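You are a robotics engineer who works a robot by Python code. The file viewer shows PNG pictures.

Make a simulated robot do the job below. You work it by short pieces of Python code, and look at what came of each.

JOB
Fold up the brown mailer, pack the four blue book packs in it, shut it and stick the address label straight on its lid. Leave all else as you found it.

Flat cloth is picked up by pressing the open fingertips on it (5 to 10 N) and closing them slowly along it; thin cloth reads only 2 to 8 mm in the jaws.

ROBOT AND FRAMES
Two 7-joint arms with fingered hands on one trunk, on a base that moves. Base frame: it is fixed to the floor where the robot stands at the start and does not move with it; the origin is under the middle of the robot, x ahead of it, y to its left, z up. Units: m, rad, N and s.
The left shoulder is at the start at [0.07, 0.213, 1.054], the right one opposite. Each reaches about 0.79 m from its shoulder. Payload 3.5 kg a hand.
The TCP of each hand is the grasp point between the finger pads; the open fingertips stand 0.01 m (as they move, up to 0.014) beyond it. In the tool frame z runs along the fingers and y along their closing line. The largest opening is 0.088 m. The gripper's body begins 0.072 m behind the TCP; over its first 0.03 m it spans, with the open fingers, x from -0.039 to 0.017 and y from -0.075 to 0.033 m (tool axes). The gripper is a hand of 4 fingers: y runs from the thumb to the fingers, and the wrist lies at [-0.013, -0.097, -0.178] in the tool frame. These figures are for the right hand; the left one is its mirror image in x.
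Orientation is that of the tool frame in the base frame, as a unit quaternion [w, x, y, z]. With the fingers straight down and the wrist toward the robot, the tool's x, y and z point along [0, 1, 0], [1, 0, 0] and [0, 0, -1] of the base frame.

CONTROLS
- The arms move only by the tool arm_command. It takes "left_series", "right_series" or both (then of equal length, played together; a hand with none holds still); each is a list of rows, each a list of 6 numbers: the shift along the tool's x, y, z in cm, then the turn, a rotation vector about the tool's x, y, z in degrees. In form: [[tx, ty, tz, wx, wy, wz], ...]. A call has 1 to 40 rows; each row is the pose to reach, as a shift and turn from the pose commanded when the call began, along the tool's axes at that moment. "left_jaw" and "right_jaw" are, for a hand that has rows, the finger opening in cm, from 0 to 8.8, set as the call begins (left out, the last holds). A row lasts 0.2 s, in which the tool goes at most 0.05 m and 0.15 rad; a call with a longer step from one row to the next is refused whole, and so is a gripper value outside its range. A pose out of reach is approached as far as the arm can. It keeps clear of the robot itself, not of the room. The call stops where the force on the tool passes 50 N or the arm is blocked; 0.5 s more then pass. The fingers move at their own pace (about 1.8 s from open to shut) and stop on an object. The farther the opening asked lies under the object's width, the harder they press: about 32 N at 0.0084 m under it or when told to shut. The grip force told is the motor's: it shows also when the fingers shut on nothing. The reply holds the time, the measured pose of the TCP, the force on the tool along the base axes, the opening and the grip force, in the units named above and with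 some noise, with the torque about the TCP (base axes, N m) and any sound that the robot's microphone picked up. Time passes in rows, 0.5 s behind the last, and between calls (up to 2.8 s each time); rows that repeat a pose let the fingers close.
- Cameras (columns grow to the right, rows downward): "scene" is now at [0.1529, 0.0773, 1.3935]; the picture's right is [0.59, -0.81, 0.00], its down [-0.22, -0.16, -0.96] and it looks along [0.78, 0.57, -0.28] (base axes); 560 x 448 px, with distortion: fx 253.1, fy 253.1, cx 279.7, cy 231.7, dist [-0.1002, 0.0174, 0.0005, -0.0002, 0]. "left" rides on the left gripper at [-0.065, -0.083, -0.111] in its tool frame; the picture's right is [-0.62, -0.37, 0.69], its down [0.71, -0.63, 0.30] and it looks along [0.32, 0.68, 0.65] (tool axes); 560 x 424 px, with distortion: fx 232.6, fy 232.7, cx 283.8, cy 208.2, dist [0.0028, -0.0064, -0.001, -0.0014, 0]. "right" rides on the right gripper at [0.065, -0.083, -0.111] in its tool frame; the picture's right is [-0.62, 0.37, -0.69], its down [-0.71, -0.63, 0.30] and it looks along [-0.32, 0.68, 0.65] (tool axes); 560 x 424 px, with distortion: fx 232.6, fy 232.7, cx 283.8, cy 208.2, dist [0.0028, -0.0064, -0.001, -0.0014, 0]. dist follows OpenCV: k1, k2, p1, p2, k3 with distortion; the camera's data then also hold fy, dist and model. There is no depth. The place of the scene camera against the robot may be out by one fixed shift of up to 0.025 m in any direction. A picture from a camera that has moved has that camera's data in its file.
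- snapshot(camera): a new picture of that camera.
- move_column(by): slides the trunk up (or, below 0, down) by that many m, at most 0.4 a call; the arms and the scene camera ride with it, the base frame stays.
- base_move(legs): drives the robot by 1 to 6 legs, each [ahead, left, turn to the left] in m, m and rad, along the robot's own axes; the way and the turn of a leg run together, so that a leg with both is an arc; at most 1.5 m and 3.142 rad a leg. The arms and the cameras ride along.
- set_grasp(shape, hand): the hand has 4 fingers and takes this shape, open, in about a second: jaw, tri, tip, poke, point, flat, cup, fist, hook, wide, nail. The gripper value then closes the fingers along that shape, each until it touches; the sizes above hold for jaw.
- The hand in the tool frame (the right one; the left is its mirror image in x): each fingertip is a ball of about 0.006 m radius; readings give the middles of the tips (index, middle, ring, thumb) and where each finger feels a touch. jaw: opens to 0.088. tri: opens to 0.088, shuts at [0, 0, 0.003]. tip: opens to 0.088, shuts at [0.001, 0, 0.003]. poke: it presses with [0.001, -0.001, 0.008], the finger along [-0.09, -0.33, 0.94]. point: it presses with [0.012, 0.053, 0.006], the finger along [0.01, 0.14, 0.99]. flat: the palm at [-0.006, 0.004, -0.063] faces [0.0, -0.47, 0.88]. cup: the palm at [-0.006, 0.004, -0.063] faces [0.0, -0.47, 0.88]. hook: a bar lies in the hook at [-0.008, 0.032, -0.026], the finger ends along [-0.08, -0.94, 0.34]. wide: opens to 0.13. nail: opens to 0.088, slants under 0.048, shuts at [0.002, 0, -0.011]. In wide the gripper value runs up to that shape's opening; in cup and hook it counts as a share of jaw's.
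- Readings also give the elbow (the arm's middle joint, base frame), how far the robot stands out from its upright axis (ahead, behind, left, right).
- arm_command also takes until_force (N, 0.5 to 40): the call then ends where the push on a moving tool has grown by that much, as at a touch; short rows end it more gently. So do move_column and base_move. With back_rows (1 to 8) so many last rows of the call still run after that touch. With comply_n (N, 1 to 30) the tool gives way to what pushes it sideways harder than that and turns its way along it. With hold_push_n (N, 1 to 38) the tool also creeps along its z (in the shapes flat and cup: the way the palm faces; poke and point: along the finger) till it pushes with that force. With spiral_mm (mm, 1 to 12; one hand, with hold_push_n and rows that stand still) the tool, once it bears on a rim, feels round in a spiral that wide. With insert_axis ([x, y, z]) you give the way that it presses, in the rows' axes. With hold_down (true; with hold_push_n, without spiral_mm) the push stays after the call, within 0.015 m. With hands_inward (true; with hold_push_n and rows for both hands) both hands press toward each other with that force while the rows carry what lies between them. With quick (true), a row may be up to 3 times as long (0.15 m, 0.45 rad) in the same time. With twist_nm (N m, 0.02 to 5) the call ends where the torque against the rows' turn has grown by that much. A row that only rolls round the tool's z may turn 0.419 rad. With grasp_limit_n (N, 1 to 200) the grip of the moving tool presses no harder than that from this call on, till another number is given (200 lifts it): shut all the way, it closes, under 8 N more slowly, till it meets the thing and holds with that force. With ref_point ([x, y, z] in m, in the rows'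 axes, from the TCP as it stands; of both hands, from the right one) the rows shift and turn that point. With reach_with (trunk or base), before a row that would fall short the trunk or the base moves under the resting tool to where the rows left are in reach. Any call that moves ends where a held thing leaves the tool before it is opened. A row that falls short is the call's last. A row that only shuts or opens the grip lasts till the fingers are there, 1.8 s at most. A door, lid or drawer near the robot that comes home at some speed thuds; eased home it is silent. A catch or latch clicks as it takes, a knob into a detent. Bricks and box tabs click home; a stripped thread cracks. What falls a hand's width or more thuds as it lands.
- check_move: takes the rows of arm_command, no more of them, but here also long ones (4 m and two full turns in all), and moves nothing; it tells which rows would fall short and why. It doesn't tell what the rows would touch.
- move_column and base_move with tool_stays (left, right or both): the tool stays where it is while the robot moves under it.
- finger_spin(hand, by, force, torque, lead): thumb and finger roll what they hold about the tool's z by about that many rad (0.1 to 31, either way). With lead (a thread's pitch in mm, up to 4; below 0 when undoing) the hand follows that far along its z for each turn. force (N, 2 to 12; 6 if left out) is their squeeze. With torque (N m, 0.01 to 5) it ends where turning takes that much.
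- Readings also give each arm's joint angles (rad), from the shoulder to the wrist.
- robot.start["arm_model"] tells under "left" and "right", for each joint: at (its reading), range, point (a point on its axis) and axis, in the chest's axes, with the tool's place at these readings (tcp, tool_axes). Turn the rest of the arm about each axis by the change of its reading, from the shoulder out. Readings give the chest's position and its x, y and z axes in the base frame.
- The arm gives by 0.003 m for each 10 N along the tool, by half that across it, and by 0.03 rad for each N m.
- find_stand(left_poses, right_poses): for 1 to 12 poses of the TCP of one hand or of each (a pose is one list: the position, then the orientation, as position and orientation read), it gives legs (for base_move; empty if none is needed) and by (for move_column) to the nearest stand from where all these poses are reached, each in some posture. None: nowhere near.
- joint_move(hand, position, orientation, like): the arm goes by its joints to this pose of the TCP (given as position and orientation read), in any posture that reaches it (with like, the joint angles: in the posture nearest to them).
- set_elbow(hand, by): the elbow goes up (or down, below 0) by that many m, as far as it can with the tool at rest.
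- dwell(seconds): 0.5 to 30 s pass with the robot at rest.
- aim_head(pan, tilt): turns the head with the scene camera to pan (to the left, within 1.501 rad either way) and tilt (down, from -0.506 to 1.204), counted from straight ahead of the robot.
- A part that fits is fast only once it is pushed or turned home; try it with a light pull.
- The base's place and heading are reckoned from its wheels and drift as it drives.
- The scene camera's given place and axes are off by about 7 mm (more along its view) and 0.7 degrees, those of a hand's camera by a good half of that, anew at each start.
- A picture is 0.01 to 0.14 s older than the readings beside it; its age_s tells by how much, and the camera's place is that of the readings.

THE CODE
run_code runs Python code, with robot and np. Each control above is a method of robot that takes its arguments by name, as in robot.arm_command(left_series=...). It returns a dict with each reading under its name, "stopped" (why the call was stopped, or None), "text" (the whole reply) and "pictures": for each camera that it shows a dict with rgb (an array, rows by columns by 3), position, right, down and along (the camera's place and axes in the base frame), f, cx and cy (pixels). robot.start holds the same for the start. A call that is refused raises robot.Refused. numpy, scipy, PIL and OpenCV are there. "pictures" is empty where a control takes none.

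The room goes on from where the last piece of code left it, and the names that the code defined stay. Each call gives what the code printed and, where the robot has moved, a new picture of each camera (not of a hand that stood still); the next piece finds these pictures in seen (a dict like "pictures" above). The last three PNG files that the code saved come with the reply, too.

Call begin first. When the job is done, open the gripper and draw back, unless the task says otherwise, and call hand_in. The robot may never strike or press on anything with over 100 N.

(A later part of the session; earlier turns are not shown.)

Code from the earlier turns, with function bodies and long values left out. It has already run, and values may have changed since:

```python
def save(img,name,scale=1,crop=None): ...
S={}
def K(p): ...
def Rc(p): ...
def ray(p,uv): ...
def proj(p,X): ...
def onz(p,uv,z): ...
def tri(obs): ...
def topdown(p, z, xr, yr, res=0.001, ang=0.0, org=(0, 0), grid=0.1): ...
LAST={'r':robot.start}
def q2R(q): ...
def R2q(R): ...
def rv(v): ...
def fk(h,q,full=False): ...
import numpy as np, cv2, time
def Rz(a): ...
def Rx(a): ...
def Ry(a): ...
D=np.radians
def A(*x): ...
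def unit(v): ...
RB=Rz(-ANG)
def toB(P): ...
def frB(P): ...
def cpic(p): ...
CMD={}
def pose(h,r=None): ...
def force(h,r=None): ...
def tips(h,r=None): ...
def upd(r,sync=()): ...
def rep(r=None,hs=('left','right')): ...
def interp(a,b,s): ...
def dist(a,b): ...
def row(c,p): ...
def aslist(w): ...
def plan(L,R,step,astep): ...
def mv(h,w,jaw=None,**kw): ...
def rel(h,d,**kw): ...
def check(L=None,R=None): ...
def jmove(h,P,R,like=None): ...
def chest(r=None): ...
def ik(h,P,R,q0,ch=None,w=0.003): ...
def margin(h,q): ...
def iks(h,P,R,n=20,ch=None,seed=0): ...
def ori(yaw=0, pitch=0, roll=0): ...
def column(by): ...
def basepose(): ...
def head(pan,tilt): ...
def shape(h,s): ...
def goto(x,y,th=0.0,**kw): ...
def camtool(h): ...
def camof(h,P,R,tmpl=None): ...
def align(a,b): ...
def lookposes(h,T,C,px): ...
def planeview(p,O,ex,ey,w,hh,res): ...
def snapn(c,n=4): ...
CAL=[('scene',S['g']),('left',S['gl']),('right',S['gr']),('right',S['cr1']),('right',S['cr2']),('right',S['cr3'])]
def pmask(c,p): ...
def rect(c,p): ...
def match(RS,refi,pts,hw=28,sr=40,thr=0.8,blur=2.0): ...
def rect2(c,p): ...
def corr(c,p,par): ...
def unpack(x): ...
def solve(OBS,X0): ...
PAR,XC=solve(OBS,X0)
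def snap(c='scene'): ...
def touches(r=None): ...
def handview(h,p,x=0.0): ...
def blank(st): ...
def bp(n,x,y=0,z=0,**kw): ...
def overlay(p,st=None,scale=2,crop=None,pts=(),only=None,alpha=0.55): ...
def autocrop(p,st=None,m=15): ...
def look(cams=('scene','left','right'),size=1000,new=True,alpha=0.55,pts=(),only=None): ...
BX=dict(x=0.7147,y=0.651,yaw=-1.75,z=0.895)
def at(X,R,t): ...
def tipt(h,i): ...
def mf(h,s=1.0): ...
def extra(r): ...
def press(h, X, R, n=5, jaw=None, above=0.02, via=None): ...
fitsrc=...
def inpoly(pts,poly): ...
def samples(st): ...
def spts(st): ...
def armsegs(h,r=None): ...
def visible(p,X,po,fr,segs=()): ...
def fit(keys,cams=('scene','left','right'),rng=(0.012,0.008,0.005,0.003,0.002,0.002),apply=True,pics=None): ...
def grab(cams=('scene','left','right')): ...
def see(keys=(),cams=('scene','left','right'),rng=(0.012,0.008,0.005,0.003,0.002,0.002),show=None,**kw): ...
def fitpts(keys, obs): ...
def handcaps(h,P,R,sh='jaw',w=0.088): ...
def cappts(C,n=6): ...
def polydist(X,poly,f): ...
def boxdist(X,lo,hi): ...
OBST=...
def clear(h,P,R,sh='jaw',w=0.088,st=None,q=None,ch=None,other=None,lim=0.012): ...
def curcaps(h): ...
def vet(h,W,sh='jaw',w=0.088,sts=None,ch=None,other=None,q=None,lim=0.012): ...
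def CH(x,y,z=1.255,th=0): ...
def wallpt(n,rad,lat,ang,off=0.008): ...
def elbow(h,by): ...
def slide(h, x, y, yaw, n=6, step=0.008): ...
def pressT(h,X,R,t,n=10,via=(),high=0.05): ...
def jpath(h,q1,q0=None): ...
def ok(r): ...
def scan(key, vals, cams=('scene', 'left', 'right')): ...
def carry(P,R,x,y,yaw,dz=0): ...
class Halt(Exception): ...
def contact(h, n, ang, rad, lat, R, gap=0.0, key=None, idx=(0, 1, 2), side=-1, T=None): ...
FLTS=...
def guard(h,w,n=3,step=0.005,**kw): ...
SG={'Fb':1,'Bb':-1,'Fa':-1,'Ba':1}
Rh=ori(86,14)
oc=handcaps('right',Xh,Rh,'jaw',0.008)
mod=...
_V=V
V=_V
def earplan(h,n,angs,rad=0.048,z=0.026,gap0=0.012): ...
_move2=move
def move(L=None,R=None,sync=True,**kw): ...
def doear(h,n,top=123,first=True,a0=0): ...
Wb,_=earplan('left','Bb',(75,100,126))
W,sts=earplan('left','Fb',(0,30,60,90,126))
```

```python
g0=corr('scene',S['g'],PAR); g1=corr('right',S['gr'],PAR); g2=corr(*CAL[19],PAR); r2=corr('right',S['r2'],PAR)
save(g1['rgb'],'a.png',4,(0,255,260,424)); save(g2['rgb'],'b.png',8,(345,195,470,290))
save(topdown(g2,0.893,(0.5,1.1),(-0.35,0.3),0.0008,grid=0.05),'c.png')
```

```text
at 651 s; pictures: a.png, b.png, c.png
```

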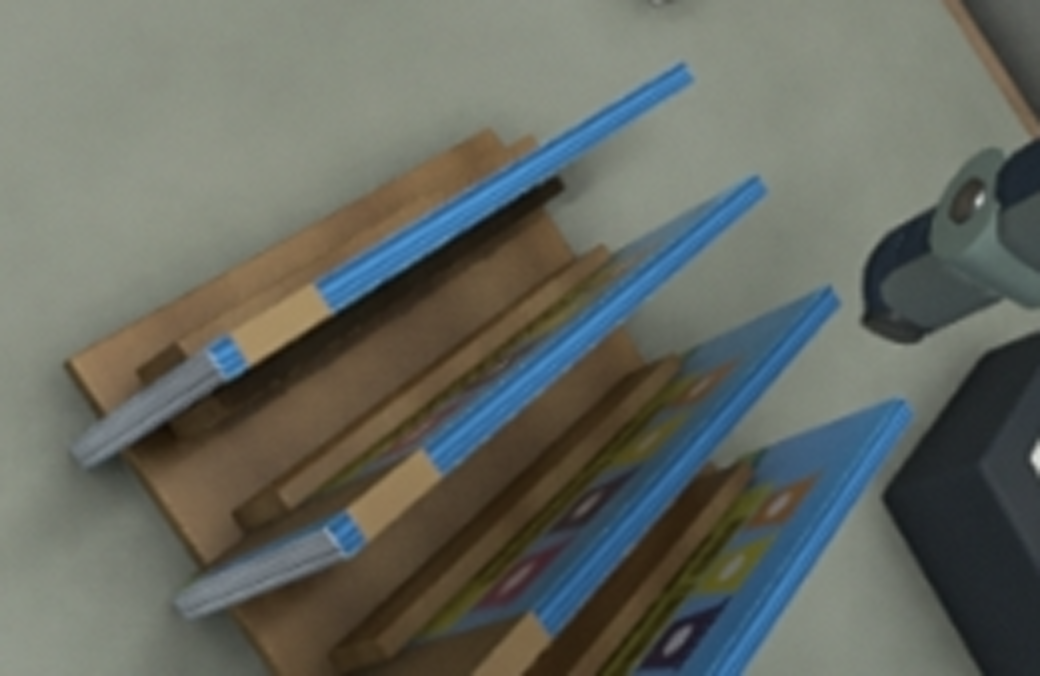

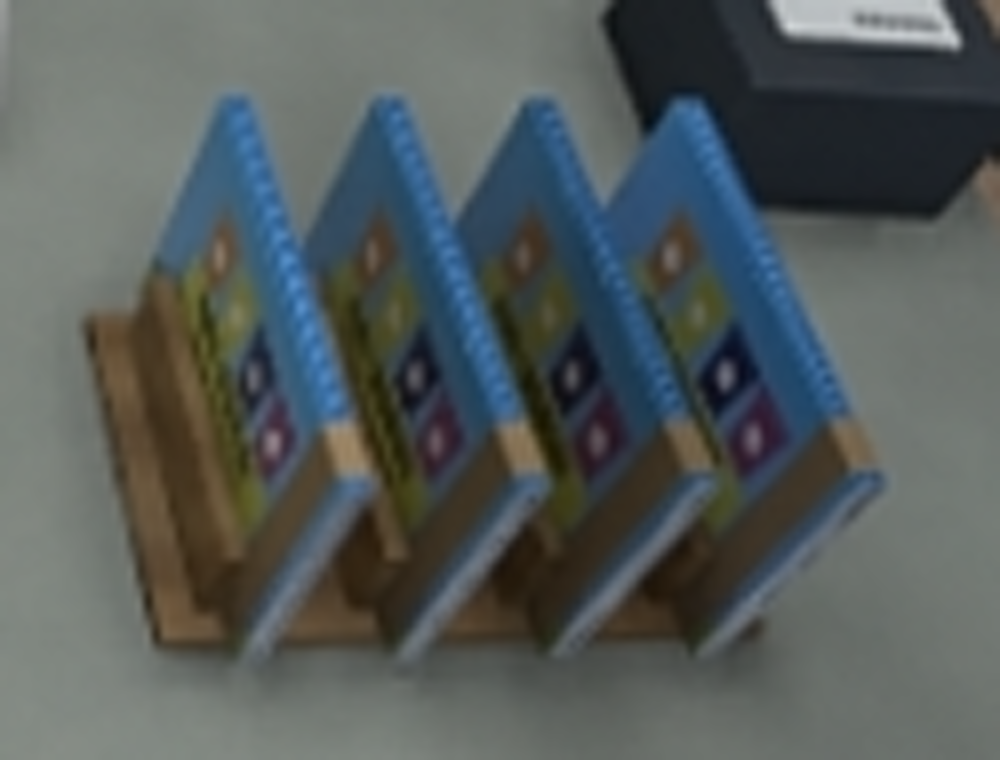

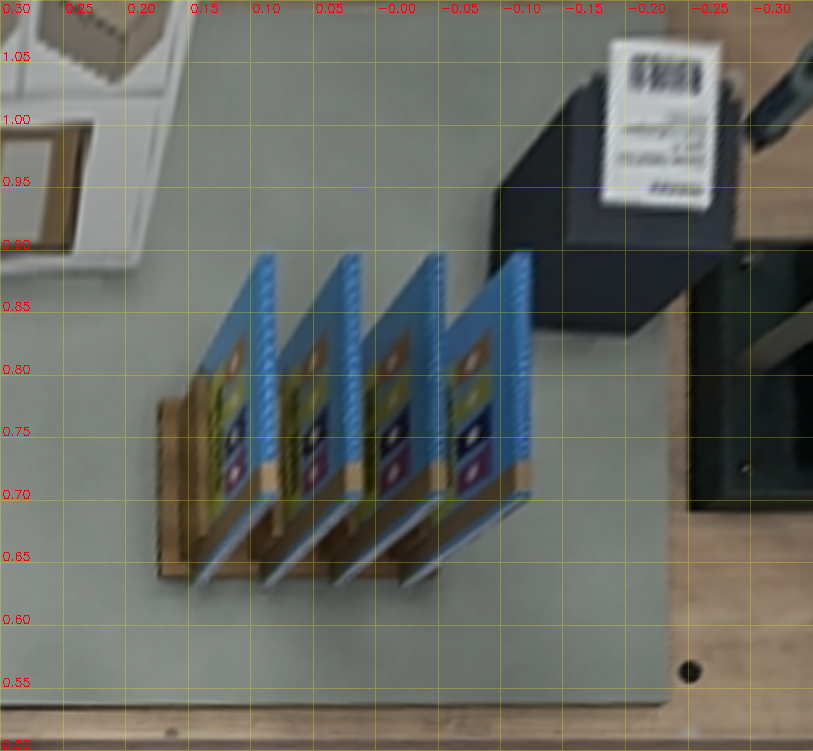

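```python
def px(x,y,o,s): return (o[0]+(x+0.5)/s-0.5,o[1]+(y+0.5)/s-0.5)
oa,ob_=(0,255),(345,195)
for n,a,b in (('1 top far',(688,72),(232,97)),('1 top near',(215,362),(358,487)),('1 bot near',(78,460),(252,662)),('2 top far',(762,185),(387,97)),('2 top near',(335,540),(532,487)),('2 bot near',(182,608),(402,662)),('3 top far',(835,295),(537,97)),('4 top far',(905,405),(688,97))):
    print(n,*tri([(g1,px(*a,oa,4)),(g2,px(*b,ob_,8))]))
OBST['rack']=((0.62,-0.05,0.89),(0.80,0.148,1.012))
move(L=[(A(0.56,0.76,1.05),ori(-75,5))],R=[(CMD['right'][0]+A(-0.01,-0.005,0.05),CMD['right'][1]),(A(0.58,0.32,1.07),ori(75,0))],step=0.02)
shape('left','jaw'); shape('right','flat')
RhL=ori(-90,14); XhL=bp('floor',0.008,-0.015)+A(0,0,0.011); oc=handcaps('left',XhL,RhL,'jaw',0.008)
vet('left',[(XhL+A(0,0,0.1),RhL),(XhL,RhL)],w=0.008,lim=0.02)
W,sts=earplan('right','Ba',(0,30,60,90,126)); vet('right',W,'flat',sts=sts,other=oc,lim=0.02); check(R=W)
W,sts=earplan('right','Fa',(0,30,60,90,126)); vet('right',W,'flat',sts=[{**s,'Ba':91} for s in sts],other=oc,lim=0.02); check(R=W)
```

```text
1 top far [0.7887 0.1467 1.0069] [array([0., 0.]), array([-0., -0.])]
1 top near [0.6262 0.1471 1.0121] [array([ 0.7, -0.7]), array([0.2, 0.3])]
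1 bot near [0.6256 0.1453 0.9035] [array([ 0.4, -0.4]), array([0.1, 0.2])]
2 top far [0.7904 0.0901 1.0055] [array([ 0.2, -0.1]), array([-0. ,  0.1])]
2 top near [0.6271 0.092  1.0101] [array([ 0.5, -0.8]), array([0.2, 0.2])]
2 bot near [0.6279 0.09   0.8977] [array([ 0.3, -0.4]), array([0.1, 0.1])]
3 top far [0.792  0.0341 1.0046] [array([ 0.2, -0.2]), array([0. , 0.2])]
4 top far [ 0.7874 -0.0186  1.01  ] [array([ 0.3, -0.5]), array([0.1, 0.3])]
L [0.5601 0.7601 1.0516] F [-0.5  0.8 -0.5] w 0.0 gf 0.1 err [0.1 0.1 1.6] 0.2deg q [ 2.23  1.27  0.85  1.99  0.75 -0.52 -1.99]
R [0.5793 0.3215 1.0648] F [-0.   0.1  0.3] w 0.008 gf 0.0 err [-0.7  1.5 -5.2] 0.3deg q [ 2.52  0.7   0.25  2.    0.07 -0.5  -1.58]
0 [0.607 0.532 1.006] ok [ 1.7  0.6  1.1  1.7  0.3 -0.4 -1.8] m0.79 {}
1 [0.607 0.532 0.906] ok [ 1.5  0.6  1.   1.6  0.2 -0.4 -2. ] m0.96 {'thT|floor': 0, 'thT|mat': 3, 'midT|floor': 4, 'idxT|floor': 4, 'rngT|floor': 6, 'midT|mat': 7}
0 [0.719 0.251 0.98 ] ok [ 1.8  0.4  0.4  0.9 -0.1 -1.2 -1.9] m0.81 {}
1 [0.719 0.281 0.905] ok [ 1.6  0.4  0.5  0.7 -0.1 -1.1 -1.9] m0.70 {'thT|Ba': 13, 'idxT|Ba': 13, 'midT|mat': 16, 'cam|rack': 18, 'idxT|mat': 19}
2 [0.707 0.282 0.906] ok [ 1.7  0.4  0.4  0.9 -0.1 -1.1 -1.9] m0.80 {'idxT|Ba': 1, 'midT|Ba': 17, 'thT|Ba': 17, 'midT|mat': 17, 'idxT|Oa': 19, 'cam|rack': 20}
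3 [0.671 0.284 0.909] ok [ 1.8  0.5  0.4  1.2 -0.1 -0.8 -1.9] m0.91 {'idxT|Ba': 1, 'midT|Ba': 11, 'midT|Oa': 17, 'thT|Ba': 19, 'idxT|Oa': 20}
4 [0.64  0.299 0.911] ok [ 1.9  0.6  0.4  1.5 -0.  -0.6 -1.8] m0.97 {'idxT|Ba': 1, 'midT|Ba': 4, 'rngT|Ba': 19, 'midT|Oa': 20}
5 [0.6   0.319 0.916] ok [ 2.   0.6  0.4  1.8 -0.  -0.3 -1.7] m0.73 {'midT|Ba': 0, 'idxT|Ba': 7, 'rngT|Ba': 11}
6 [0.592 0.356 0.915] ok [ 2.   0.6  0.4  1.9  0.  -0.1 -1.5] m0.62 {'midT|Ba': 0, 'rngT|Ba': 3, 'idxT|Ba': 15}
every row is in reach
right fingertips at the last pose, as now bent (base frame): [[0.377, 0.653, 0.928], [0.396, 0.662, 0.924], [0.414, 0.652, 0.924], [0.347, 0.621, 0.949]]
0 [0.448 0.286 0.979] MISS 0.004 [ 2.7  0.9 -0.2  2.5  0.   0.1 -1.6] m0.02 {}
1 [0.448 0.316 0.904] ok [ 2.1  0.9  0.1  2.4 -0.1  0.4 -1.7] m0.12 {'rngT|Fa': 13}
2 [0.46  0.315 0.905] ok [ 2.1  0.8  0.1  2.4 -0.1  0.3 -1.7] m0.15 {'rngT|Fa': 1, 'midT|Fa': 12, 'rngT|Oa': 19}
3 [0.496 0.304 0.906] ok [ 2.1  0.8  0.1  2.2 -0.1  0.1 -1.8] m0.32 {'rngT|Fa': 0, 'midT|Fa': 6, 'midT|Oa': 15, 'midT|mat': 18, 'rngT|Oa': 20}
4 [0.546 0.298 0.913] ok [ 2.1  0.7  0.2  2.  -0.1 -0.2 -1.8] m0.55 {'midT|Fa': 0, 'rngT|Fa': 2, 'idxT|Fa': 16}
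5 [0.573 0.316 0.913] ok [ 2.   0.6  0.2  1.8 -0.1 -0.4 -1.8] m0.71 {'midT|Fa': 1, 'rngT|Fa': 8, 'idxT|Fa': 10, 'rngT|Ba': 13}
6 [0.59  0.344 0.913] ok [ 2.   0.4  0.3  1.7 -0.1 -0.6 -1.9] m0.83 {'midT|Fa': 0, 'idxT|Fa': 3, 'rngT|Ba': 10, 'rngT|Fa': 14}
every row is in reach
right fingertips at the last pose, as now bent (base frame): [[0.336, 0.622, 0.925], [0.346, 0.641, 0.921], [0.366, 0.643, 0.922], [0.33, 0.579, 0.946]]
at 657 s; pictures: scene, right, left
```

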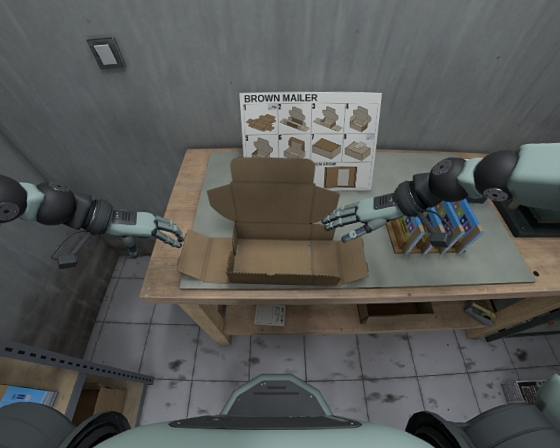

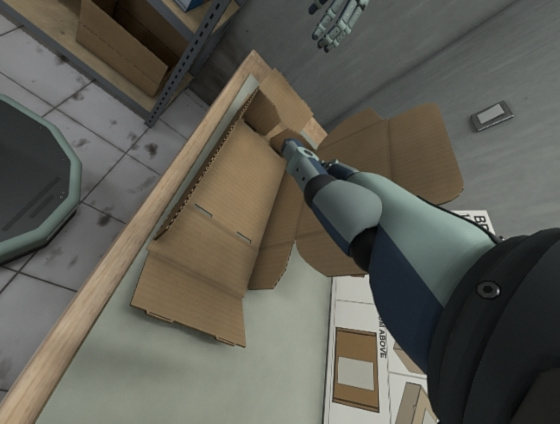

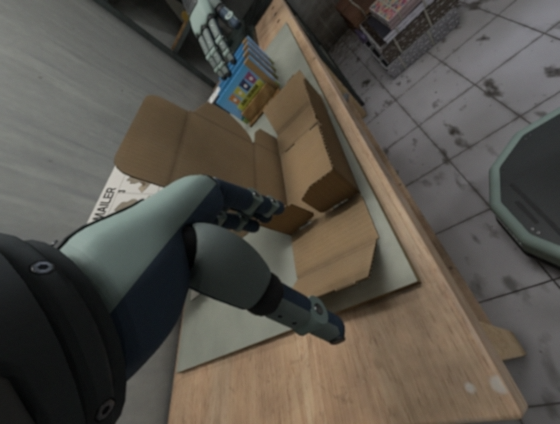

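```python
OBST['rack']=((0.62,-0.05,0.89),(0.80,0.155,1.012))
def earplan(h,n,angs,rad=0.048,z=0.026,gap0=0.012):
    s=-1 if h=='left' else 1; W=[]
    for i,a in enumerate([angs[0]]+list(angs)):
        yw=(60+0.33*a) if n[0]=='F' else (100-0.27*a)
        W.append(contact(h,n,a,rad,SG[n]*z,ori(s*yw+BX['yaw']-180,-3 if n[0]=='F' else -9+a*0.04),gap0 if i==0 else 0,T=FLTS[h]))
    up=A(0,-s*0.035,0.065)
    return [(W[0][0]+up,W[0][1])]+W,[{n:a} for a in [angs[0]]*2+list(angs)]
W,sts=earplan('right','Ba',(0,30,60,90,126)); vet('right',W[:4],'flat',sts=sts,other=oc,lim=0.03)
press('left',bp('floor',0.008,-0.015),RhL,n=12,jaw=0.8,via=[(A(0.59,0.66,1.05),RhL),(XhL+A(0,0,0.1),RhL)])
move(R=(A(0.62,0.26,1.04),ori(85,-8)))
doear('right','Ba',126)
move(R=(A(0.51,0.26,0.99),ori(68,-3)))
doear('right','Fa',125); fit(['Ba','Fa','Bb','Fb','B','F'],rng=(0.004,0.003,0.002)); look(('scene','right'),new=False)
```

```text
0 [0.719 0.245 0.978] ok [ 1.9  0.4  0.3  0.9 -0.1 -1.1 -1.9] m0.80 {}
1 [0.719 0.28  0.913] ok [ 1.7  0.3  0.4  0.9 -0.1 -1.  -1.9] m0.73 {'thT|Ba': 10, 'idxT|Ba': 13, 'midT|mat': 15, 'idxT|mat': 19, 'midT|bench': 20, 'rngT|mat': 21}
2 [0.707 0.281 0.915] ok [ 1.7  0.3  0.3  1.  -0.1 -1.  -1.9] m0.75 {'idxT|Ba': 1, 'thT|Ba': 16, 'midT|Ba': 17, 'midT|mat': 17, 'idxT|Oa': 19, 'idxT|mat': 20}
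3 [0.671 0.283 0.916] ok [ 1.9  0.4  0.3  1.3 -0.1 -0.7 -1.8] m0.84 {'idxT|Ba': 1, 'midT|Ba': 11, 'thT|Ba': 17, 'midT|Oa': 17, 'idxT|Oa': 20, 'midT|mat': 20}
STOPPED: stopped in row 4 (left hand): the force on the tool changed by as much as was asked; the commanded pose now lies on the row's line, as far along as the tool got
L [0.6066 0.5315 0.9076] F [ 0.2 -0.2 -1.1] w 0.0071 gf 0.1 err [0. 0. 0.] 0.0deg q [ 1.53  0.55  1.01  1.57  0.19 -0.4  -1.97]
L [0.6111 0.5309 0.907 ] F [-0.7  4.5 11. ] w 0.0092 gf 0.0 err [0. 0. 0.] 0.0deg q [ 1.53  0.55  1.01  1.55  0.18 -0.4  -1.97]
   {'left_still pressing with': 12, 'left_touch': [None, None, None, [-0.0038, -0.0134, 0.0101]]}
R [0.62   0.2617 1.0371] F [-0.6  0.6 -0.2] w 0.0 gf 0.0 err [-0.   1.7 -2.9] 0.4deg q [ 2.37  0.58  0.19  1.7   0.05 -0.74 -1.78]
   {'left_still pressing with': 12, 'left_touch': [None, None, None, [-0.003, -0.0134, 0.0098]]}
0 [-0.6  0.3  0.7] [0]; 20 [ 1.4 -0.8 -0.3] [0]; 40 [ 0.6 -0.1 -0.3] [0]; 60 [-0.2 -0.9 -0.3] [0]; 80 [-0.3 -0.7  1. ] [0]; 100 [-0.6 -0.9  0.4] [1]; 126 [-0.8 -1.2  0.9] [1]; fit {'x': 0.6141, 'y': 0.5154, 'yaw': 178.2, 'Ba': 133.3, 'B': 83.2}
fit {'x': 0.6143, 'y': 0.5152, 'yaw': 178.1, 'Ba': 91.2, 'B': 83.5}
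R [0.511  0.2595 0.99  ] F [ 0.3 -0.9  0.4] w 0.0804 gf 0.0 err [ 1.  -0.5  0. ] 0.4deg q [ 2.58  0.9  -0.02  2.2   0.13 -0.26 -1.78]
   {'left_still pressing with': 12, 'left_touch': [None, None, None, [-0.0035, -0.0133, 0.0107]]}
0 [0.7 0.4 0.1] []; 20 [-0.5 -0.8  0.4] [2]; 40 [-1.8  0.1 -0.4] [2]; 60 [-0.6 -1.4 -0.5] [2]; 80 [ 0.4 -1.6 -0.6] [1]; 100 [ 0.4 -0.7  0.5] [1]; 125 [ 0.8 -1.3  1. ] [0]; fit {'x': 0.6143, 'y': 0.5146, 'yaw': 178.2, 'Fa': 130.8, 'F': 85.8}
fit {'x': 0.6142, 'y': 0.5143, 'yaw': 178.2, 'Fa': 93.8, 'F': 85.2}
fit {'Ba': 90.6, 'Fa': 94.0, 'Bb': 88.5, 'Fb': 92.6, 'B': 83.2, 'F': 85.2}
a scene crop (161, 141, 383, 300) scale 4
b right crop (200, 35, 560, 337) scale 3
at 711 s; pictures: scene, right, left, held.png, a.png, b.png
```

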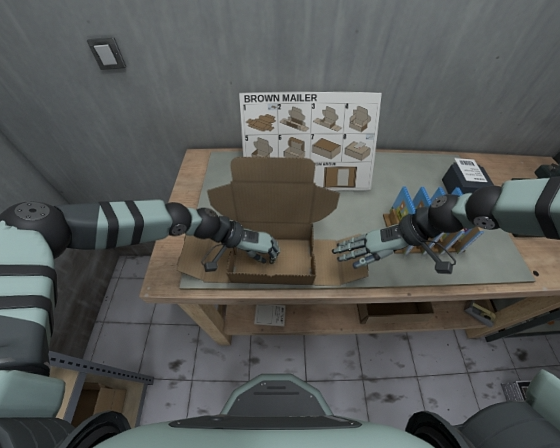

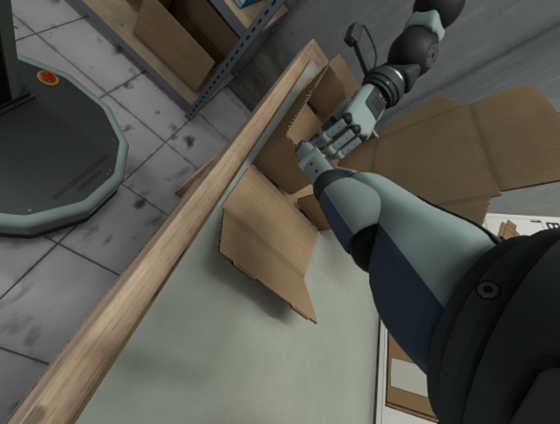

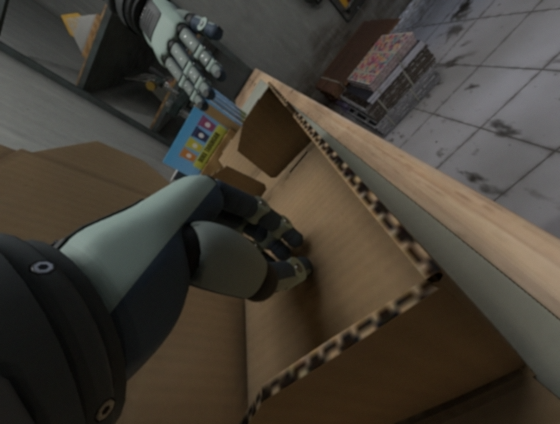

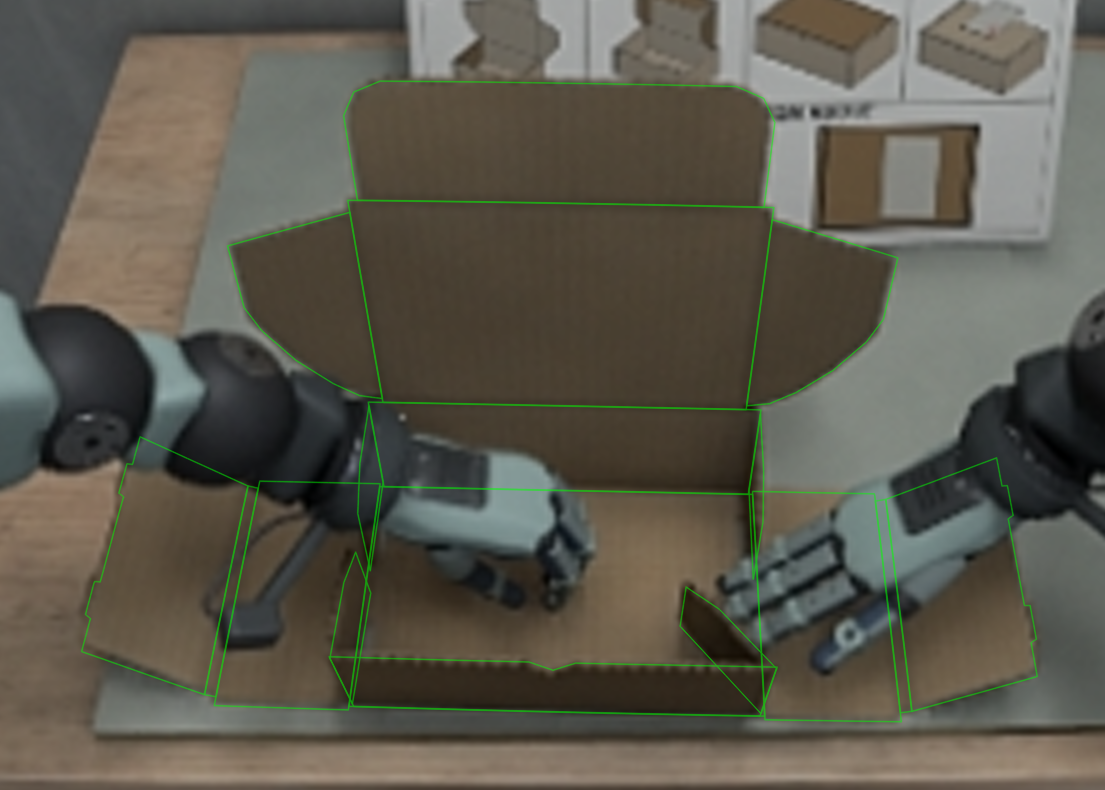

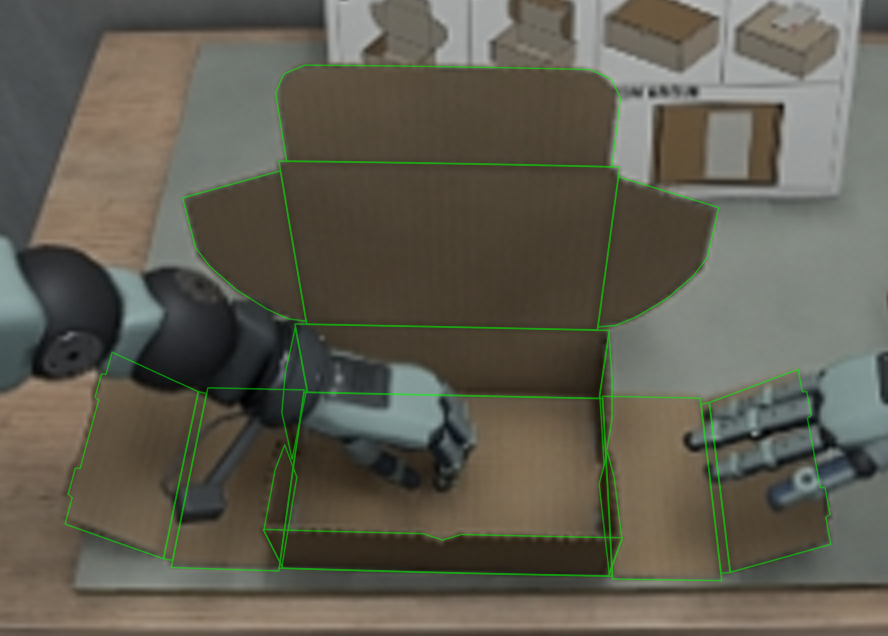

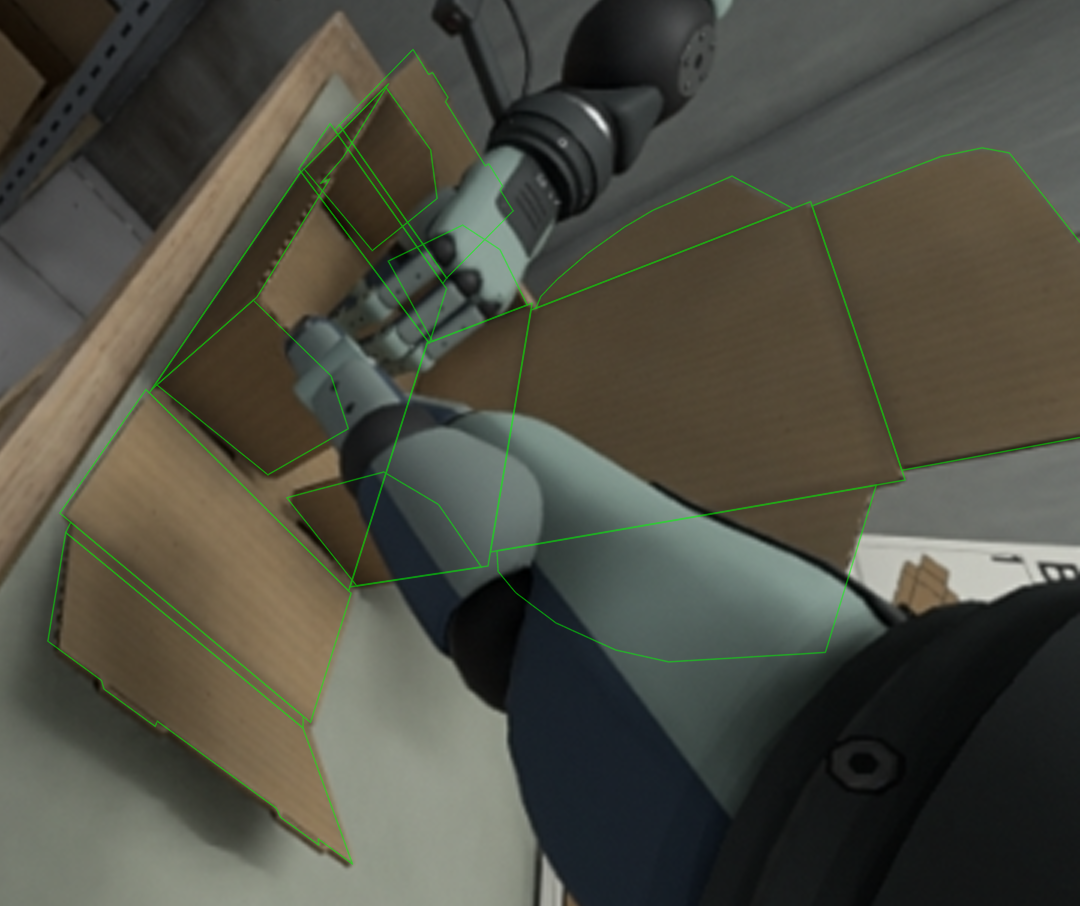

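```python
def contact2(h,n,st,rad,lat,R,gap=0.0,T=None):
    T=np.array(FLTS[h] if T is None else T); f=blank({**BX,**st})[1][n]; t=T[np.argmax(T@R.T@f[1][:,2])]
    return at(f[0]+f[1]@A(rad,lat,-(0.0075+gap)),R,t)
def sideplan(h):
    s='a' if h=='right' else 'b'; sg=1 if h=='right' else -1
    sc=[(0,BX['I'+s],0.048,58,18,0.007),(0,BX['I'+s]+6,0.045,58,18,0),(25,52,0.035,58,20,0),(50,52,0.028,60,20,0),(75,52,0.028,65,18,0),(90,52,0.03,70,14,0),(90,70,0.04,75,8,0),(90,88,0.048,80,2,0),(90,100,0.05,82,-4,0)]
    sts=[{'O'+s:a,'I'+s:b} for a,b,*_ in sc]
    W=[contact2(h,'I'+s,st,x[2],0.0,ori(sg*x[3]+BX['yaw']-180,x[4]),x[5]) for st,x in zip(sts,sc)]
    o=Rz(D(sg*58))@A(-0.045,0,0)
    return [(W[0][0]+o+A(0,0,0.07),W[0][1]),(W[0][0]+o+A(0,0,0.008),W[0][1])]+W,[{},{}]+sts
W,sts=sideplan('right')
vet('right',W,'flat',sts=sts,other=curcaps('left'),lim=0.02); check(R=W)
```

```text
0 [0.552 0.183 0.945] ok [ 2.4  1.3 -0.1  1.8 -0.1 -0.5 -2. ] m0.53 {}
1 [0.552 0.183 0.883] ok [ 1.9  1.2  0.2  1.7 -0.4 -0.5 -1.9] m0.84 {}
2 [0.575 0.221 0.875] ok [ 1.8  1.1  0.3  1.7 -0.4 -0.4 -1.9] m0.84 {'midT|Ia': 8, 'idxT|Ia': 9, 'thT|Ia': 11, 'rngT|Ia': 16, 'idxT|mat': 16, 'midT|mat': 18}
3 [0.576 0.23  0.883] ok [ 1.8  1.1  0.3  1.7 -0.4 -0.3 -1.9] m0.80 {'midT|Ia': 1, 'idxT|Ia': 2, 'thT|Ia': 6, 'rngT|Ia': 11}
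4 [0.578 0.262 0.918] ok [ 1.9  1.1  0.3  1.9 -0.3 -0.3 -1.9] m0.65 {'midT|Ia': 1, 'idxT|Ia': 1, 'thT|Ia': 16, 'rngT|Ia': 17}
5 [0.581 0.295 0.94 ] ok [ 2.   1.1  0.3  1.9 -0.3 -0.2 -1.8] m0.58 {'midT|Ia': 1, 'idxT|Ia': 1, 'rngT|Ia': 17}
6 [0.567 0.333 0.955] ok [ 2.1  1.   0.3  2.  -0.2 -0.2 -1.8] m0.48 {'midT|Ia': 1, 'idxT|Ia': 1, 'rngT|Ia': 14}
7 [0.572 0.355 0.96 ] ok [ 2.1  0.9  0.3  2.  -0.2 -0.2 -1.7] m0.51 {'midT|Ia': 1, 'idxT|Ia': 2, 'rngT|Ia': 11}
8 [0.579 0.365 0.964] ok [ 2.1  0.7  0.4  2.  -0.1 -0.2 -1.7] m0.55 {'midT|Ia': 0, 'idxT|Ia': 3, 'rngT|Ia': 8}
9 [0.585 0.374 0.961] ok [ 2.1  0.6  0.4  1.9 -0.  -0.3 -1.7] m0.61 {'midT|Ia': 0, 'idxT|Ia': 2, 'rngT|Ia': 6}
10 [0.588 0.375 0.96 ] ok [ 2.1  0.5  0.4  1.9  0.  -0.3 -1.6] m0.64 {'midT|Ia': 0, 'idxT|Ia': 2, 'rngT|Ia': 4}
every row is in reach
right fingertips at the last pose, as now bent (base frame): [[0.342, 0.663, 0.97], [0.357, 0.681, 0.971], [0.377, 0.674, 0.97], [0.326, 0.629, 0.995]]
at 711 s; pictures: scene
```

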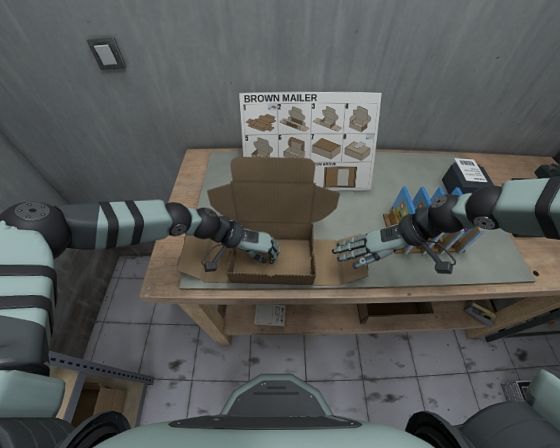

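```python
def tch(h): return [i for i,t in enumerate(LAST['r'].get(h+'_touch') or []) if t]
move(R=[(CMD['right'][0]+A(-0.01,-0.04,0.0),ori(65,10)),W[0]],hold=1); guard('right',W[1:3],hold=1); f0=mf('right',0.6)
for w_,st in zip(W[3:8],sts[3:8]):
    move(R=w_,step=0.007,quiet=True,hold=2); f=RB@LAST['r']['right_mean force']-f0; print(st,np.round(f,1),tch('right'))
    assert np.linalg.norm(f)<8
BX.update(st); see(['Oa','Ia'],rng=(0.008,0.005,0.003,0.002))
```

```text
R [0.5508 0.1829 0.9461] F [0.9 0.3 0.4] w 0.0 gf 0.1 err [-0.8  0.4  1.2] 0.2deg q [ 2.46  1.34 -0.07  1.84 -0.06 -0.51 -1.99]
   {'left_still pressing with': 12, 'left_touch': [None, None, None, [-0.0024, -0.0135, 0.0098]]}
R [0.5735 0.2226 0.8763] F [ 0.1 -0.2 -0.5] w 0.0 gf 0.1 err [-2.   1.9  1.4] 0.3deg q [ 1.75  1.12  0.34  1.68 -0.39 -0.38 -1.89]
   {'left_still pressing with': 12, 'left_touch': [None, None, None, [-0.0032, -0.0129, 0.0106]]}
{'Oa': 0, 'Ia': 45.59869097215603} [-0.3  0.2 -0.1] []
{'Oa': 25, 'Ia': 52} [-0.3 -0.7 -0.4] [0]
{'Oa': 50, 'Ia': 52} [-0.2 -0.8 -0.4] [0]
{'Oa': 75, 'Ia': 52} [ 0.  -1.   0.5] [0, 1]
{'Oa': 90, 'Ia': 52} [-0.2 -0.5  0.9] [1]
fit {'Oa': 84.2, 'Ia': 55.2}
a scene crop (162, 142, 354, 300) scale 5
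b left crop (0, 34, 556, 424) scale 2
c right crop (173, 36, 560, 287) scale 2
at 730 s; pictures: scene, right, a.png, b.png, c.png
```

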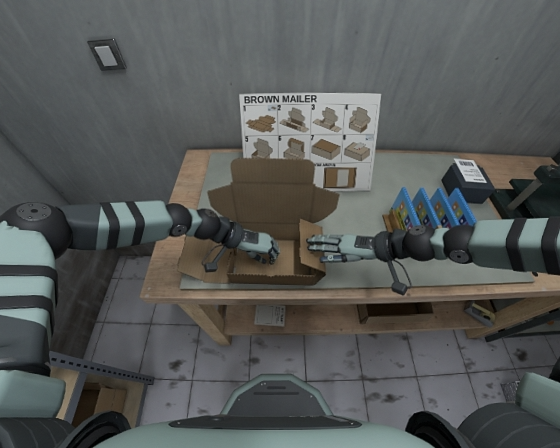

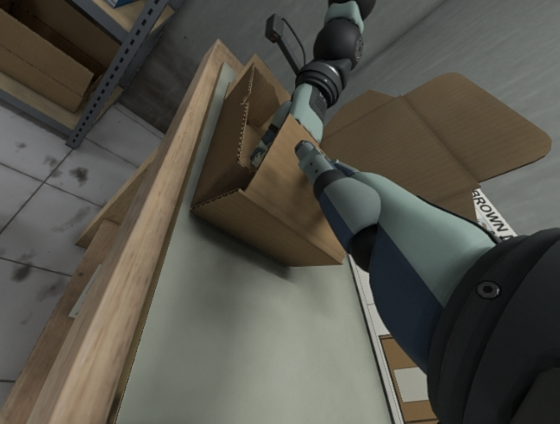

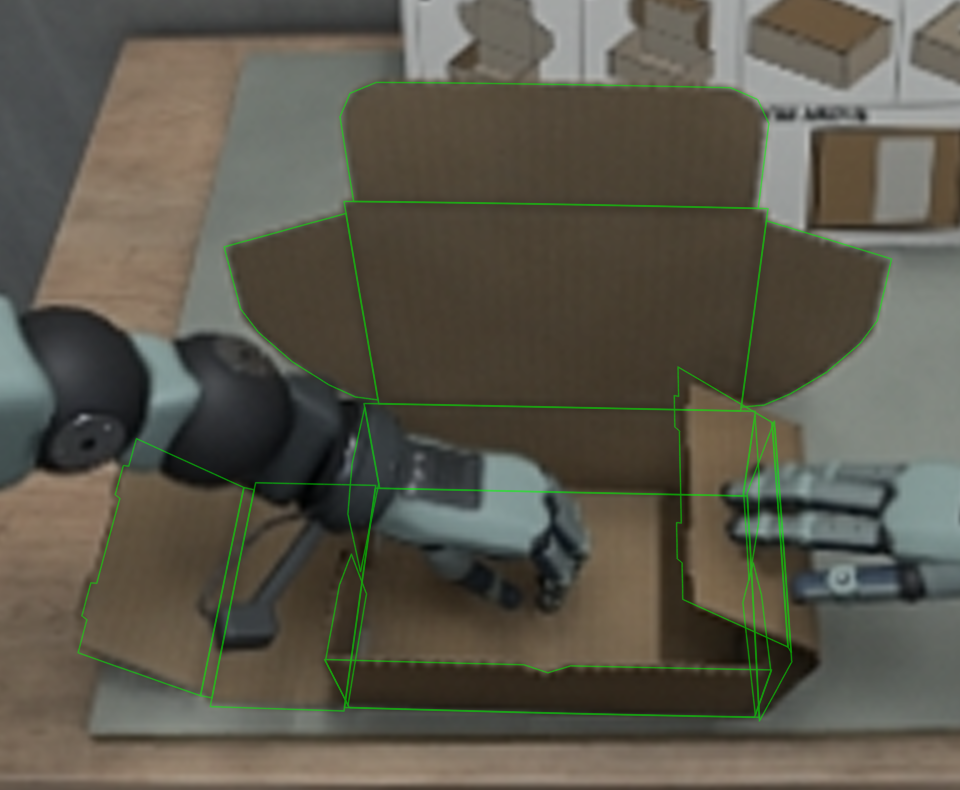

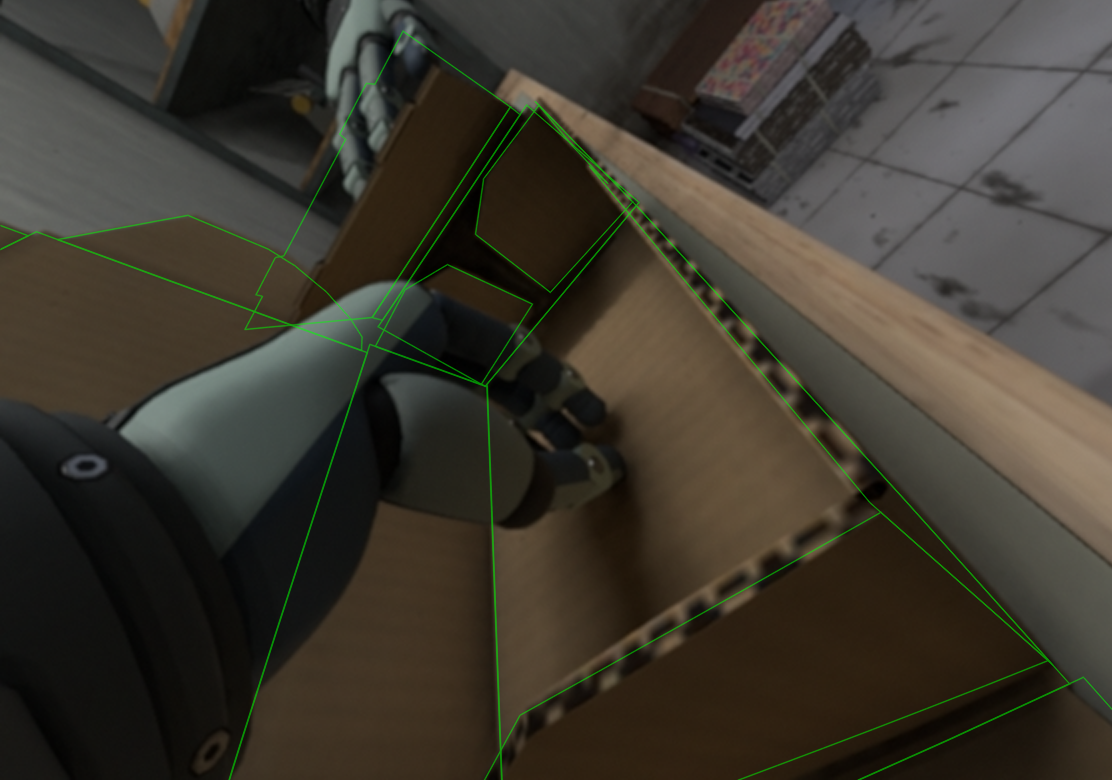

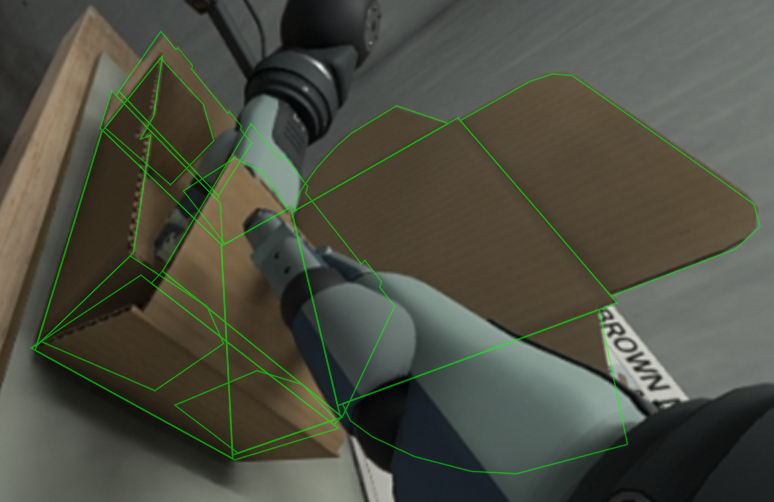

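```python
BX.update(Oa=70,Ia=82); fit(['Oa','Ia'],rng=(0.008,0.005,0.003,0.002)); look(('scene','right'),new=False)
print((tips('right')-bp('Ia',0))@blank(BX)[1]['Ia'][1])
```

```text
fit {'Oa': 72.6, 'Ia': 75.7}
a scene crop (162, 142, 354, 300) scale 5
b right crop (173, 36, 560, 287) scale 2
[[ 0.0487 -0.0192 -0.0043]
 [ 0.0477  0.0026 -0.0028]
 [ 0.0337  0.0155 -0.008 ]
 [ 0.0314 -0.0546 -0.0281]]
at 730 s; pictures: a.png, b.png
```

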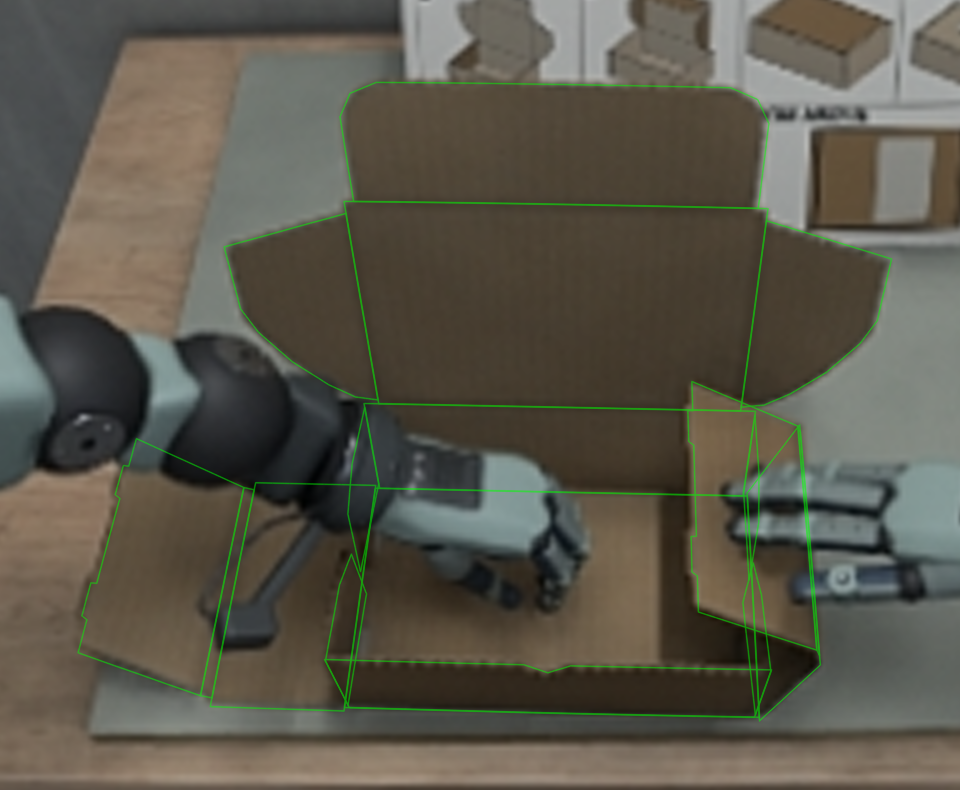

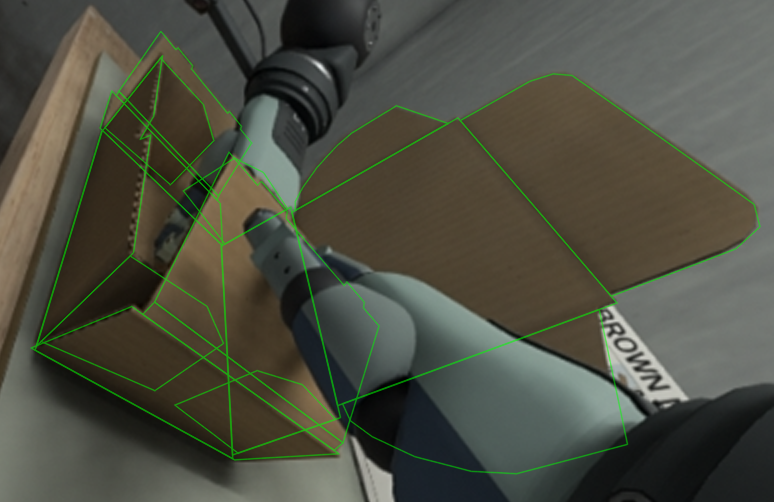

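```python
move(R=[W[6],W[5],(W[5][0]+A(-0.01,-0.05,0.04),W[5][1]),(A(0.56,0.23,1.04),ori(75,30))],step=0.012)
shape('right','jaw'); move(R=CMD['right'],rj=5.5,hold=4)
grab(); BX.update(Oa=42,Ia=45); scan('Oa',np.arange(30,60,2),cams=('scene','right')); fit(['Oa','Ia'],rng=(0.012,0.008,0.005,0.003,0.002)); look(('scene','right'),new=False)
def rollpose(h,th,ph,r,d,lat=0.008,dyaw=0,w=None,pitch=None,gap=0):
    s='a' if h=='right' else 'b'; sg=1 if h=='right' else -1; st={'O'+s:th,'I'+s:ph}; lat=-sg*lat
    Fp=bp('I'+s,r,lat,-0.0075-gap,**st); Tp=bp('O'+s,0.071-d,lat,-0.0075,**st); v=Fp-Tp
    if w is None: w=np.linalg.norm(v)-0.0125; pitch=np.degrees(np.arcsin(v[2]/np.linalg.norm(v)))
    R=ori(sg*(90-dyaw)+BX['yaw']-180,pitch)
    return at(Fp,R,A(0,w/2+0.006,0.003)),w,pitch,st
def rollplan(h):
    s='a' if h=='right' else 'b'
    A_=[rollpose(h,BX['O'+s],BX['I'+s],0.028,0,dyaw=18,w=0.052,pitch=42,gap=0.012),rollpose(h,58,62,0.033,0,dyaw=14,w=0.052,pitch=43),rollpose(h,73,72,0.04,0,dyaw=8,w=0.052,pitch=44)]
    return A_+[rollpose(h,*x) for x in ((90,72,0.042,0.018),(90,90,0.045,0.02),(90,105,0.047,0.025),(90,120,0.047,0.03),(90,135,0.046,0.035),(90,150,0.045,0.04),(90,162,0.045,0.044),(90,172,0.045,0.046))]
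RP=rollplan('right'); print([(round(x[1],3),round(x[2])) for x in RP])
vet('right',[x[0] for x in RP],'jaw',w=[x[1] for x in RP],sts=[x[3] for x in RP],other=curcaps('left'),lim=0.008); check(R=[x[0] for x in RP])
```

```text
R [0.562  0.229  1.0398] F [-0.2  0.7  0.2] w 0.0806 gf 0.0 err [ 2.  -1.  -0.2] 0.1deg q [ 2.44  1.3   0.17  1.78 -0.04 -0.91 -1.96]
   {'left_still pressing with': 12, 'left_touch': [None, None, None, [-0.0032, -0.013, 0.0097]]}
R [0.562  0.2292 1.0397] F [0.3 0.5 0.5] w 0.0561 gf 0.0 err [-0.   0.1 -0.1] 0.2deg q [ 2.44  1.3   0.17  1.78 -0.04 -0.91 -1.96]
   {'left_still pressing with': 12, 'left_touch': [None, None, None, [-0.0031, -0.0122, 0.01]]}
scan Oa 42.0
fit {'Oa': 41.1, 'Ia': 50.9}
a scene crop (161, 141, 358, 300) scale 5
b right crop (145, 108, 382, 281) scale 4
[(0.052, 42), (0.052, 43), (0.052, 44), (np.float64(0.052), 41), (np.float64(0.053), 29), (np.float64(0.052), 22), (np.float64(0.047), 16), (np.float64(0.039), 11), (np.float64(0.03), 9), (np.float64(0.022), 7), (np.float64(0.015), 6)]
0 [0.592 0.308 0.957] ok [ 1.6  1.1  0.6  1.6 -0.7 -0.7 -1.8] m0.79 {}
1 [0.595 0.354 0.974] ok [ 1.6  1.   0.6  1.7 -0.6 -0.6 -1.8] m0.82 {'idxT|Ia': -1, 'midT|Ia': 2}
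2 [0.599 0.392 0.978] ok [ 1.6  0.9  0.7  1.6 -0.7 -0.7 -1.8] m0.81 {'idxT|Ia': 0, 'midT|Ia': 1, 'rngT|Ia': 5}
3 [0.603 0.422 0.972] ok [ 1.6  0.8  0.7  1.5 -0.6 -0.8 -1.7] m0.85 {'midT|Ia': 0, 'idxT|Ia': 0, 'thT|Oa': 1, 'rngT|Ia': 3, 'thT|Fa': 8}
4 [0.603 0.426 0.965] ok [ 1.7  0.7  0.6  1.6 -0.4 -0.6 -1.8] m0.89 {'midT|Ia': 0, 'idxT|Ia': 0, 'thT|Oa': 1, 'rngT|Ia': 3, 'thT|Fa': 8}
5 [0.603 0.428 0.956] ok [ 1.8  0.6  0.5  1.7 -0.3 -0.5 -1.8] m0.85 {'thT|Oa': 0, 'midT|Ia': 0, 'idxT|Ia': 0, 'rngT|Ia': 3, 'thT|Fa': 7}
6 [0.603 0.427 0.947] ok [ 1.9  0.6  0.5  1.7 -0.3 -0.5 -1.7] m0.83 {'thT|Oa': 0, 'midT|Ia': 1, 'idxT|Ia': 1, 'rngT|Ia': 3, 'thT|Fa': 7}
7 [0.603 0.424 0.939] ok [ 1.9  0.5  0.5  1.7 -0.2 -0.4 -1.7] m0.83 {'thT|Oa': 0, 'midT|Ia': 1, 'idxT|Ia': 1, 'rngT|Ia': 2, 'thT|Fa': 7}
8 [0.603 0.42  0.932] ok [ 1.9  0.5  0.5  1.7 -0.2 -0.4 -1.7] m0.83 {'thT|Oa': 0, 'midT|Ia': 1, 'idxT|Ia': 1, 'rngT|Ia': 2, 'thT|Fa': 7}
9 [0.603 0.416 0.927] ok [ 1.9  0.5  0.5  1.7 -0.2 -0.4 -1.7] m0.83 {'thT|Oa': 0, 'midT|Ia': 0, 'idxT|Ia': 0, 'rngT|Ia': 1, 'thT|Fa': 7}
10 [0.603 0.413 0.924] ok [ 1.9  0.5  0.5  1.7 -0.2 -0.4 -1.7] m0.83 {'thT|Oa': 0, 'midT|Ia': 0, 'idxT|Ia': 0, 'rngT|Ia': 1, 'idxT|Fa': 6, 'thT|Fa': 7}
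every row is in reach
right fingertips at the last pose, as now bent (base frame): [[0.352, 0.657, 0.924], [0.365, 0.663, 0.924], [0.378, 0.669, 0.927], [0.383, 0.598, 0.917]]
at 736 s; pictures: scene, right, a.png, b.png
```

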